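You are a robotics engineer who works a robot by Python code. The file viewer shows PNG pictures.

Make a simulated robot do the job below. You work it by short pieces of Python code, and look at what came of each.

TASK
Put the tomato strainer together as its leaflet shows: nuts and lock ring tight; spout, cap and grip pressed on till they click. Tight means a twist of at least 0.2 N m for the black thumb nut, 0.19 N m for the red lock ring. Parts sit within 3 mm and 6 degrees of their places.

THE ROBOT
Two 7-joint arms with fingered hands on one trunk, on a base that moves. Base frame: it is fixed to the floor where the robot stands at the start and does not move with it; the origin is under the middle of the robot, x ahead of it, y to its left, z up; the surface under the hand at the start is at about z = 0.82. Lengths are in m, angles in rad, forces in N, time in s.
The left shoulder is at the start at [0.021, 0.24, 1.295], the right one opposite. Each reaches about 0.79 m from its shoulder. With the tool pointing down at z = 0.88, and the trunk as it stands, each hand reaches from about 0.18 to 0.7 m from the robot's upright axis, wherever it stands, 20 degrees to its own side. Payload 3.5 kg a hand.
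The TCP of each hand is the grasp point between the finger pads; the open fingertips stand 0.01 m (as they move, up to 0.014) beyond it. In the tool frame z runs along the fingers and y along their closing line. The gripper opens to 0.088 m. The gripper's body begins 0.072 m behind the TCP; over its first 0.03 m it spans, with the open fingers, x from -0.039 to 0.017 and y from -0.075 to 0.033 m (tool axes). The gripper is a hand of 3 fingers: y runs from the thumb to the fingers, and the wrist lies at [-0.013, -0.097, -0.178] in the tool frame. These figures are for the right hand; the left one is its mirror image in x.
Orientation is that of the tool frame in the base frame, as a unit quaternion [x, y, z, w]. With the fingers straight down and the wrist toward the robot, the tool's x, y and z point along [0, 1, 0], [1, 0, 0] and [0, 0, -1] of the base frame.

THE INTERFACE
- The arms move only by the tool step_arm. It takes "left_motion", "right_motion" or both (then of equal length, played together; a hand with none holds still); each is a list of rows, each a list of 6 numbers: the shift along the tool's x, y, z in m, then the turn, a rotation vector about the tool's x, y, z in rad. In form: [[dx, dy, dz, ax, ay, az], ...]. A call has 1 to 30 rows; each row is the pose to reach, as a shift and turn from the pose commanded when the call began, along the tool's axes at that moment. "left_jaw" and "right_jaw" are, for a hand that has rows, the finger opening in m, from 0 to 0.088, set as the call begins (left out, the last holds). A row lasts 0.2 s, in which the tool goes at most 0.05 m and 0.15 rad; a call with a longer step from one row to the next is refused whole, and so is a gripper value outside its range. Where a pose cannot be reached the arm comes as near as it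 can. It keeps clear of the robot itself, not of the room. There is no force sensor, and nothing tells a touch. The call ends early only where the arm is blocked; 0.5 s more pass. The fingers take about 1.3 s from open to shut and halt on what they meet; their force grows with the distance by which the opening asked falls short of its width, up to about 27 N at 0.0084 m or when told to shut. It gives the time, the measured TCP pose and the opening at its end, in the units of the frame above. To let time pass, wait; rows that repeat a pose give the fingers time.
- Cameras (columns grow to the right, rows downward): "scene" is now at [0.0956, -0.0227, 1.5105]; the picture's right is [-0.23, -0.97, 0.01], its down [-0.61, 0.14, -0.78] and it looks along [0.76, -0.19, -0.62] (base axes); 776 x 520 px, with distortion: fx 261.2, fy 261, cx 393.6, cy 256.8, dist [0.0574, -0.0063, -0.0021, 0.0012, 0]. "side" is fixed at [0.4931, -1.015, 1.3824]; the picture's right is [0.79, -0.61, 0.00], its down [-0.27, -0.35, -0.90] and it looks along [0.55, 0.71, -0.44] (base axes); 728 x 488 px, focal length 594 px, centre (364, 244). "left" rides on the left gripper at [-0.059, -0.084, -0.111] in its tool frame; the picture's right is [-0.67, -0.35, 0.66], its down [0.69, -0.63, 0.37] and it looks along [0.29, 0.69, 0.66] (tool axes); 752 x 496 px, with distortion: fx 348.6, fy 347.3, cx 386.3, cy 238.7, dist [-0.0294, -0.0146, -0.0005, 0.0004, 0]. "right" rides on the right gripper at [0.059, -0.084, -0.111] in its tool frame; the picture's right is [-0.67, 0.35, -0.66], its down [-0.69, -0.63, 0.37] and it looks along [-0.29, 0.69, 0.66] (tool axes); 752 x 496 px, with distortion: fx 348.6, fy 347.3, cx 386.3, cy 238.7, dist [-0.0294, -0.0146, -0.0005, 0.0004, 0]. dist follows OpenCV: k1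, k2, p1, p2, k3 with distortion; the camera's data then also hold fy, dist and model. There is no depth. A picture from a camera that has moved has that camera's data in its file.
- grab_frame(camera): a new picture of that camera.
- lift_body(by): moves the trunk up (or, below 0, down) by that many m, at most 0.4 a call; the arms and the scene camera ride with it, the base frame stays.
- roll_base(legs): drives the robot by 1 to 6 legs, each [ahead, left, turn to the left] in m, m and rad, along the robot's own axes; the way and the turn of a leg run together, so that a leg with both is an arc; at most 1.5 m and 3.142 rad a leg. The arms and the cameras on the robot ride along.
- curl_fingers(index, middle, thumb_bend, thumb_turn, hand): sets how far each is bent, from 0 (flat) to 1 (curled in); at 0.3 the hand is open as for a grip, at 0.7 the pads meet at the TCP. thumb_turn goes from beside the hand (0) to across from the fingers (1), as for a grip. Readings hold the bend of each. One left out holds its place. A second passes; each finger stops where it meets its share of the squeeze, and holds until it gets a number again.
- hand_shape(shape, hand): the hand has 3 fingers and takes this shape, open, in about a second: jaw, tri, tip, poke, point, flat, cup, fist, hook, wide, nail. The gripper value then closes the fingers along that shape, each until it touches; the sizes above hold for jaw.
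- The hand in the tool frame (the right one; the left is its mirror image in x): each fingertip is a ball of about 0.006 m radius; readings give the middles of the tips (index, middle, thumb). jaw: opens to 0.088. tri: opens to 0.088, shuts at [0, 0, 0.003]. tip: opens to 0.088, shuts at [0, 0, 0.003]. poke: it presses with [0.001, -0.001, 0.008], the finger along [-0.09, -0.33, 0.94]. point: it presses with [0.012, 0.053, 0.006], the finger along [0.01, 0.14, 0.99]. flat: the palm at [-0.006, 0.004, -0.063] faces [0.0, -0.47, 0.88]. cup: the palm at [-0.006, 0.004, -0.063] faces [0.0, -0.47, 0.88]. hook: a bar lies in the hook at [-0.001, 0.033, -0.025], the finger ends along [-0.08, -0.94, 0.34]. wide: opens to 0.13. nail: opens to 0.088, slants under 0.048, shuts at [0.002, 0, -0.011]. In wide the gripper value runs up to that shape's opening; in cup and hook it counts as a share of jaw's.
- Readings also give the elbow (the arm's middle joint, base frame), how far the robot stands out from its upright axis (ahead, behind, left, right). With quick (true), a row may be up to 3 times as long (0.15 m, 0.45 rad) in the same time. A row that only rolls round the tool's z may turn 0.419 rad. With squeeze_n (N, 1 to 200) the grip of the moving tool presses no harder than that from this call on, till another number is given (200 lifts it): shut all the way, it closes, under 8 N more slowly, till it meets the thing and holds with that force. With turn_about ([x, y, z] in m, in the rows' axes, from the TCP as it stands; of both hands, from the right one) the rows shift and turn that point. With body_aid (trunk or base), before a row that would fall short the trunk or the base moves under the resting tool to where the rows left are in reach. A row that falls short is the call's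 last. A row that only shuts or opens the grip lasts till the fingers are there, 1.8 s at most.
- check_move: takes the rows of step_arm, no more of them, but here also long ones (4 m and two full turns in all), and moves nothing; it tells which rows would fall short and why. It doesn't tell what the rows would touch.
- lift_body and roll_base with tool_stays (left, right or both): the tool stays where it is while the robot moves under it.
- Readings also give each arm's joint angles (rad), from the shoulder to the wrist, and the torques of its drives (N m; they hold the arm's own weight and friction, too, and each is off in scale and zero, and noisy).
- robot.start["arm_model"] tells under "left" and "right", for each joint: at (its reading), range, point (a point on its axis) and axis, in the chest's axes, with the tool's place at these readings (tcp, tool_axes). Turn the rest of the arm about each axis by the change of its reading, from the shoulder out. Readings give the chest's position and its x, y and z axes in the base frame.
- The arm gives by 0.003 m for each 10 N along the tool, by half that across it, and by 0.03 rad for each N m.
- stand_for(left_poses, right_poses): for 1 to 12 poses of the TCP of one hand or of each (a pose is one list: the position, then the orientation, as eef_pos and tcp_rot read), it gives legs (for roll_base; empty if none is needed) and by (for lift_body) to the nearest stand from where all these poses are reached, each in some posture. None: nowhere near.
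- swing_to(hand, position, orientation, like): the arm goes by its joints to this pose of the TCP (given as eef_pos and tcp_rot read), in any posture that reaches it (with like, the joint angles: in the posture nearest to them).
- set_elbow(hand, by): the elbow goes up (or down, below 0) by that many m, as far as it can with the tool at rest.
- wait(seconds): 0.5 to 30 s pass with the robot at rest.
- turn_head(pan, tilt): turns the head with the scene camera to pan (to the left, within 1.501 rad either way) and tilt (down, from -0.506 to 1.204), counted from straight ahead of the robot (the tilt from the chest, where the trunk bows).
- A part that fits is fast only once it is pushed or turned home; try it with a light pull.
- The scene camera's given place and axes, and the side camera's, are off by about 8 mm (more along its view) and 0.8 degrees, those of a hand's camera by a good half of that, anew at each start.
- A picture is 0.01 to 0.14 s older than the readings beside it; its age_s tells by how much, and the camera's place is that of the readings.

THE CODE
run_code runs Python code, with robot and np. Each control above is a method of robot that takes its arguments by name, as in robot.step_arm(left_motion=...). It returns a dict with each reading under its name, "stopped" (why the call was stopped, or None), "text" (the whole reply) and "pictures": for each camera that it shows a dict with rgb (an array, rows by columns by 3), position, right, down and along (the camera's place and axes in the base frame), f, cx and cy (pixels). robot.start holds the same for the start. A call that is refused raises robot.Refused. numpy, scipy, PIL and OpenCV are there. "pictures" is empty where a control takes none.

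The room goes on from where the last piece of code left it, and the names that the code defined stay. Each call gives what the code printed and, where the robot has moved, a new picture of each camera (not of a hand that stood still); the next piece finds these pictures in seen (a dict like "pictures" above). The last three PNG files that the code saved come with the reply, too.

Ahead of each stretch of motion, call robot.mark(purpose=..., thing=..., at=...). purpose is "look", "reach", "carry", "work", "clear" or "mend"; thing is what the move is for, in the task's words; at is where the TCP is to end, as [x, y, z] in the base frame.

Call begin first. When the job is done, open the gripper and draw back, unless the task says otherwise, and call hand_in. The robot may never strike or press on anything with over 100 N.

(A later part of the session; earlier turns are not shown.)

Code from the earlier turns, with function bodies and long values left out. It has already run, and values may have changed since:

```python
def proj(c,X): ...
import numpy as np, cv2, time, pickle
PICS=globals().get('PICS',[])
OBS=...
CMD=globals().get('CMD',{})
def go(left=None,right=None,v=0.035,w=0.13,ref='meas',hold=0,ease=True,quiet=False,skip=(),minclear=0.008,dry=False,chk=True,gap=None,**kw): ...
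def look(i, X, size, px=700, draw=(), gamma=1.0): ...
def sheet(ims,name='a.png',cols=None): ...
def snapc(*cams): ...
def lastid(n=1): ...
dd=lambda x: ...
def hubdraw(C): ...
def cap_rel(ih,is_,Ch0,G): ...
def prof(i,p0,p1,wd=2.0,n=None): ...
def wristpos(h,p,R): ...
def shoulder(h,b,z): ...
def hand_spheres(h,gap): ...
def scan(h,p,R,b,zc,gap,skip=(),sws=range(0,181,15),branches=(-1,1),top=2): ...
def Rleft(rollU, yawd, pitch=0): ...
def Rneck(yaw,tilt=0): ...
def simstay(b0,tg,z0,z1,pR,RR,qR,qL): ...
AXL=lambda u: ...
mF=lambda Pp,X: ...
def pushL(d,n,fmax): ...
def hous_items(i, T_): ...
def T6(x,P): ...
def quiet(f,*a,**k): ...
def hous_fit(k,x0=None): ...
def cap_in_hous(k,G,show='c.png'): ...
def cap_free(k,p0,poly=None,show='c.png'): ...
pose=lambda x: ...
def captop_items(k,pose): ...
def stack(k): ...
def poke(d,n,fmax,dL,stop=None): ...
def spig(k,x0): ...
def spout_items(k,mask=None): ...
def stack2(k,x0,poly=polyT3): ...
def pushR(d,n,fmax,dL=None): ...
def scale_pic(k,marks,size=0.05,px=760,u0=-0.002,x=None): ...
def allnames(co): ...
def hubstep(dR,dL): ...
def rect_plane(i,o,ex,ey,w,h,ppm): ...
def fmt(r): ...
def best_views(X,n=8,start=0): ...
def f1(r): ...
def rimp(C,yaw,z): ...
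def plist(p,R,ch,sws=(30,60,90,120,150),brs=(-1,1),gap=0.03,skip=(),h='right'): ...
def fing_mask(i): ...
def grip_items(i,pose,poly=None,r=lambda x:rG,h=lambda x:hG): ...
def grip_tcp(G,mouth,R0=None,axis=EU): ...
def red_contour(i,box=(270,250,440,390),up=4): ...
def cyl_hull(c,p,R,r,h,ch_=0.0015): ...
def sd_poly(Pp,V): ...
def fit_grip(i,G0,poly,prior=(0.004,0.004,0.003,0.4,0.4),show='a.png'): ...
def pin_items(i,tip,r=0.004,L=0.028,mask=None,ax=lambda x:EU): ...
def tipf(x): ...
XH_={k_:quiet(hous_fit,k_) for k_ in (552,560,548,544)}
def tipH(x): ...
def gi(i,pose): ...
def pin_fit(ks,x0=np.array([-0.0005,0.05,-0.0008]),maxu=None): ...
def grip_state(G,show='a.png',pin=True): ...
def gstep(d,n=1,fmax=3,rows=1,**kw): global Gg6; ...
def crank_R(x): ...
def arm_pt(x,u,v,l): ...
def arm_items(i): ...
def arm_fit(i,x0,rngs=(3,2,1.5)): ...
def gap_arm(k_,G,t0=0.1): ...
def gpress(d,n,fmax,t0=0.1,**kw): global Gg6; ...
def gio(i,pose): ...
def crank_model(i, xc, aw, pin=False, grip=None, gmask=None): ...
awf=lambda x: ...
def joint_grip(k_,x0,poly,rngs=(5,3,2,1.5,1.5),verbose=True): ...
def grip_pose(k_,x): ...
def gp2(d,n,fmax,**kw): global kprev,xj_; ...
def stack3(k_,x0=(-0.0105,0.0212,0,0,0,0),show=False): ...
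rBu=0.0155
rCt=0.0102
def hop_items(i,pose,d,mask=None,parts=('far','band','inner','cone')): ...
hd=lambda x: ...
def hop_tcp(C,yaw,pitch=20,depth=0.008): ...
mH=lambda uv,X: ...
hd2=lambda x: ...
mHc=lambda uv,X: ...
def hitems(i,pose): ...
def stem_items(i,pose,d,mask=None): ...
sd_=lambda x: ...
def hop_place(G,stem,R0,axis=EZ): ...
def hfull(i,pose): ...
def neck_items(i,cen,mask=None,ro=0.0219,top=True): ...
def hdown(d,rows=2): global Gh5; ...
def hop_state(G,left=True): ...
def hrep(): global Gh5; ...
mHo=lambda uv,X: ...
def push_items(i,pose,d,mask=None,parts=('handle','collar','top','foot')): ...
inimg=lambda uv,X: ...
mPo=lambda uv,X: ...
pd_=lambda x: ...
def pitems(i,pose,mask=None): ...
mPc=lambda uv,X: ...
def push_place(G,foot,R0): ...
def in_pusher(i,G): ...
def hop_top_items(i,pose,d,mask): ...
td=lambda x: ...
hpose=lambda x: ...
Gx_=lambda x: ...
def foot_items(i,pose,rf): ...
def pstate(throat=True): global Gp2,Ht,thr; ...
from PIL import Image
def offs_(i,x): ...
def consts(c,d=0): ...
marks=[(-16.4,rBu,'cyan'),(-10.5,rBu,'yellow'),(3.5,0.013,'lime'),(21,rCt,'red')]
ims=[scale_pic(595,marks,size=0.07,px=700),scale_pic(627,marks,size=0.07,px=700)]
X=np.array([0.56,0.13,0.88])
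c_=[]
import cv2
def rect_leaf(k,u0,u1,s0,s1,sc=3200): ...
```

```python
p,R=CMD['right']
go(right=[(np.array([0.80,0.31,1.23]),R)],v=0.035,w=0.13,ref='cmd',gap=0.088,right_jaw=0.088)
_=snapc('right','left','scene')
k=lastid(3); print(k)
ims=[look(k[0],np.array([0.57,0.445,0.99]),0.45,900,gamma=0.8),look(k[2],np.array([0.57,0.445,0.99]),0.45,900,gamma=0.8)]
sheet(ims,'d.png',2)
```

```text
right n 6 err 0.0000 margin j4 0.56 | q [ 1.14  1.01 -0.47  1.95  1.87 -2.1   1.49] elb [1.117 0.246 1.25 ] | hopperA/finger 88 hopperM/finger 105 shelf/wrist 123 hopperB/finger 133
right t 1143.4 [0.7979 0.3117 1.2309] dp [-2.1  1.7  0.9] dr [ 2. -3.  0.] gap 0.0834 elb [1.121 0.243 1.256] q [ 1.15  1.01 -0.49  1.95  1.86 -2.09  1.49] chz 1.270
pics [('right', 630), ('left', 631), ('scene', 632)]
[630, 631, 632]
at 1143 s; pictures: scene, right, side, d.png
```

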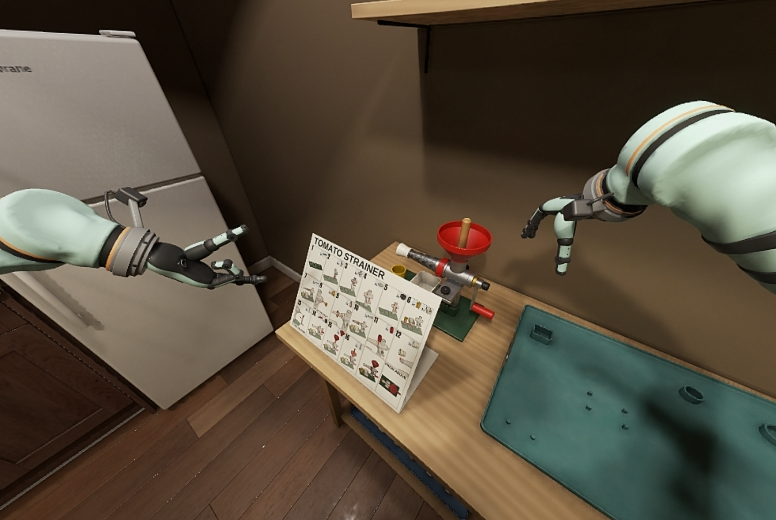

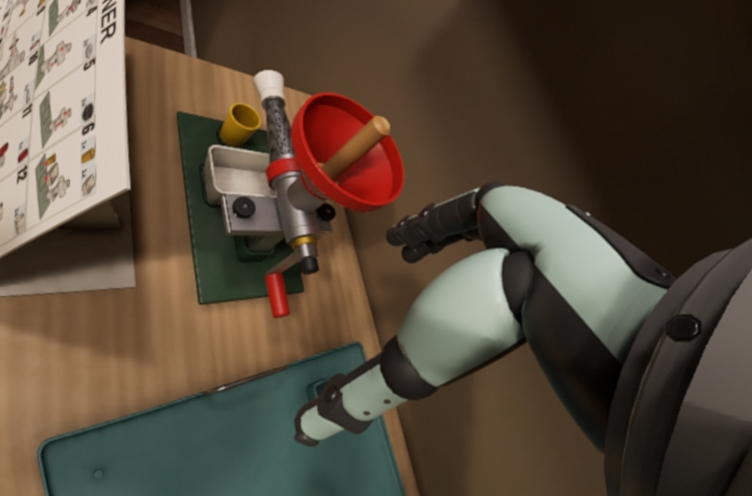

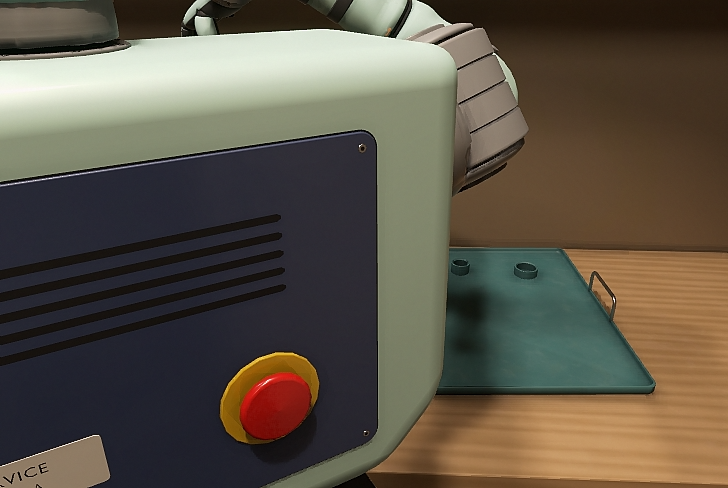

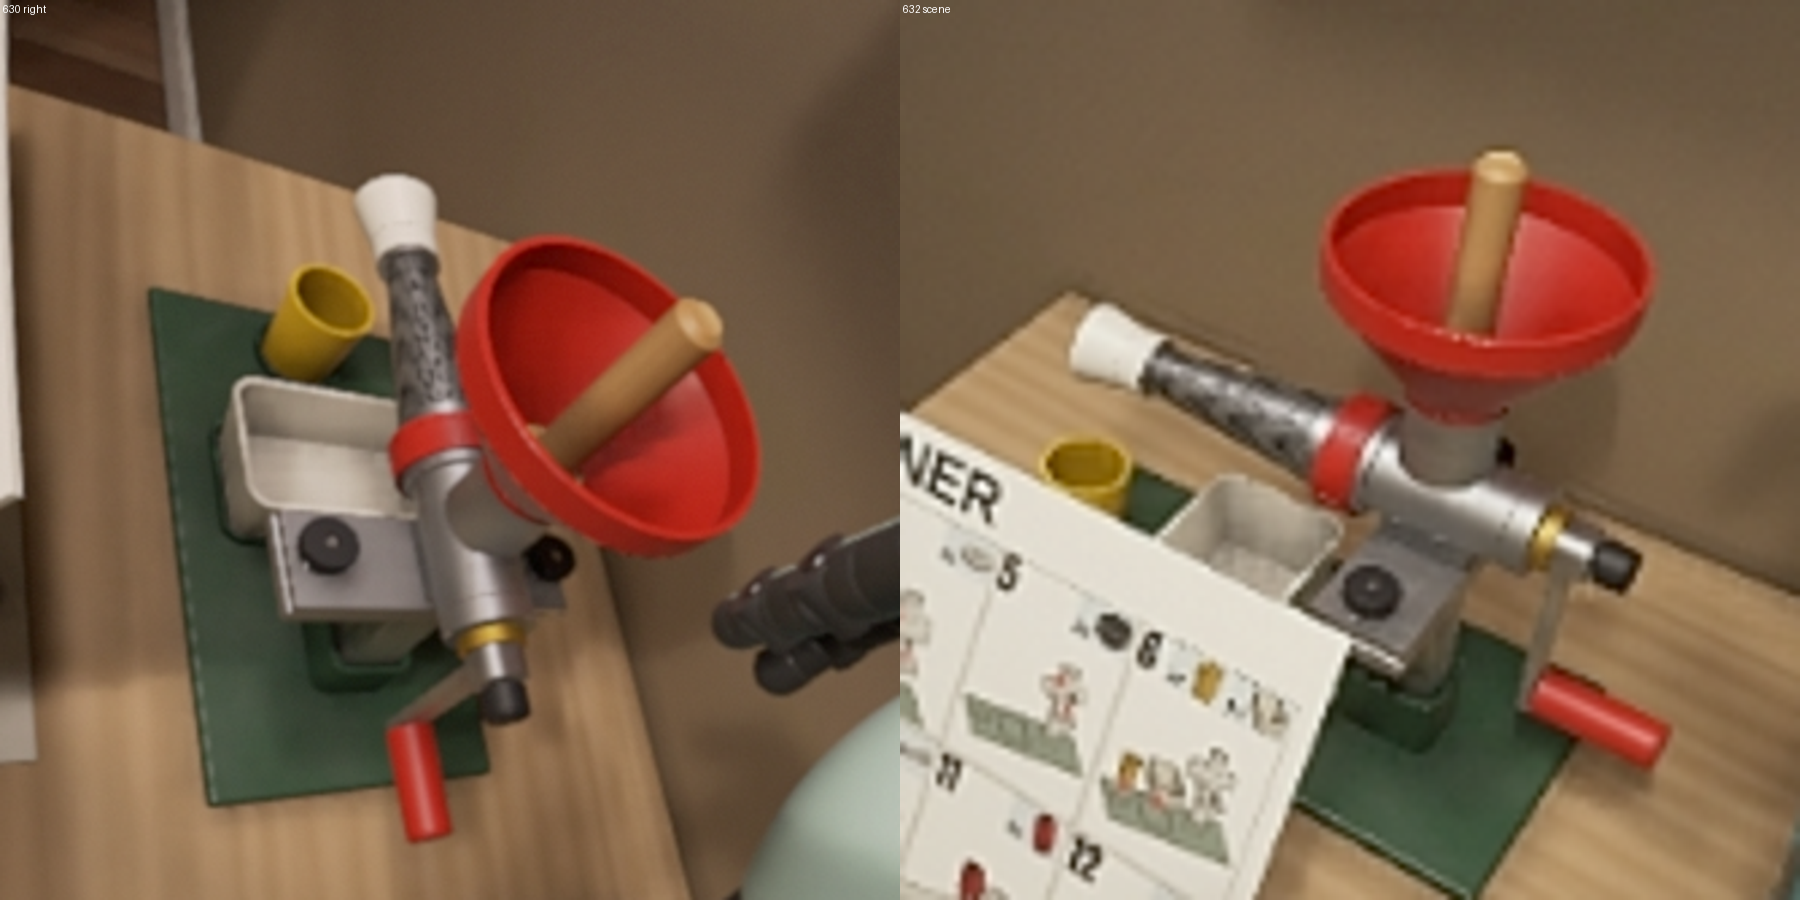

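Request:
hand_in()

```text
Handed in.
```

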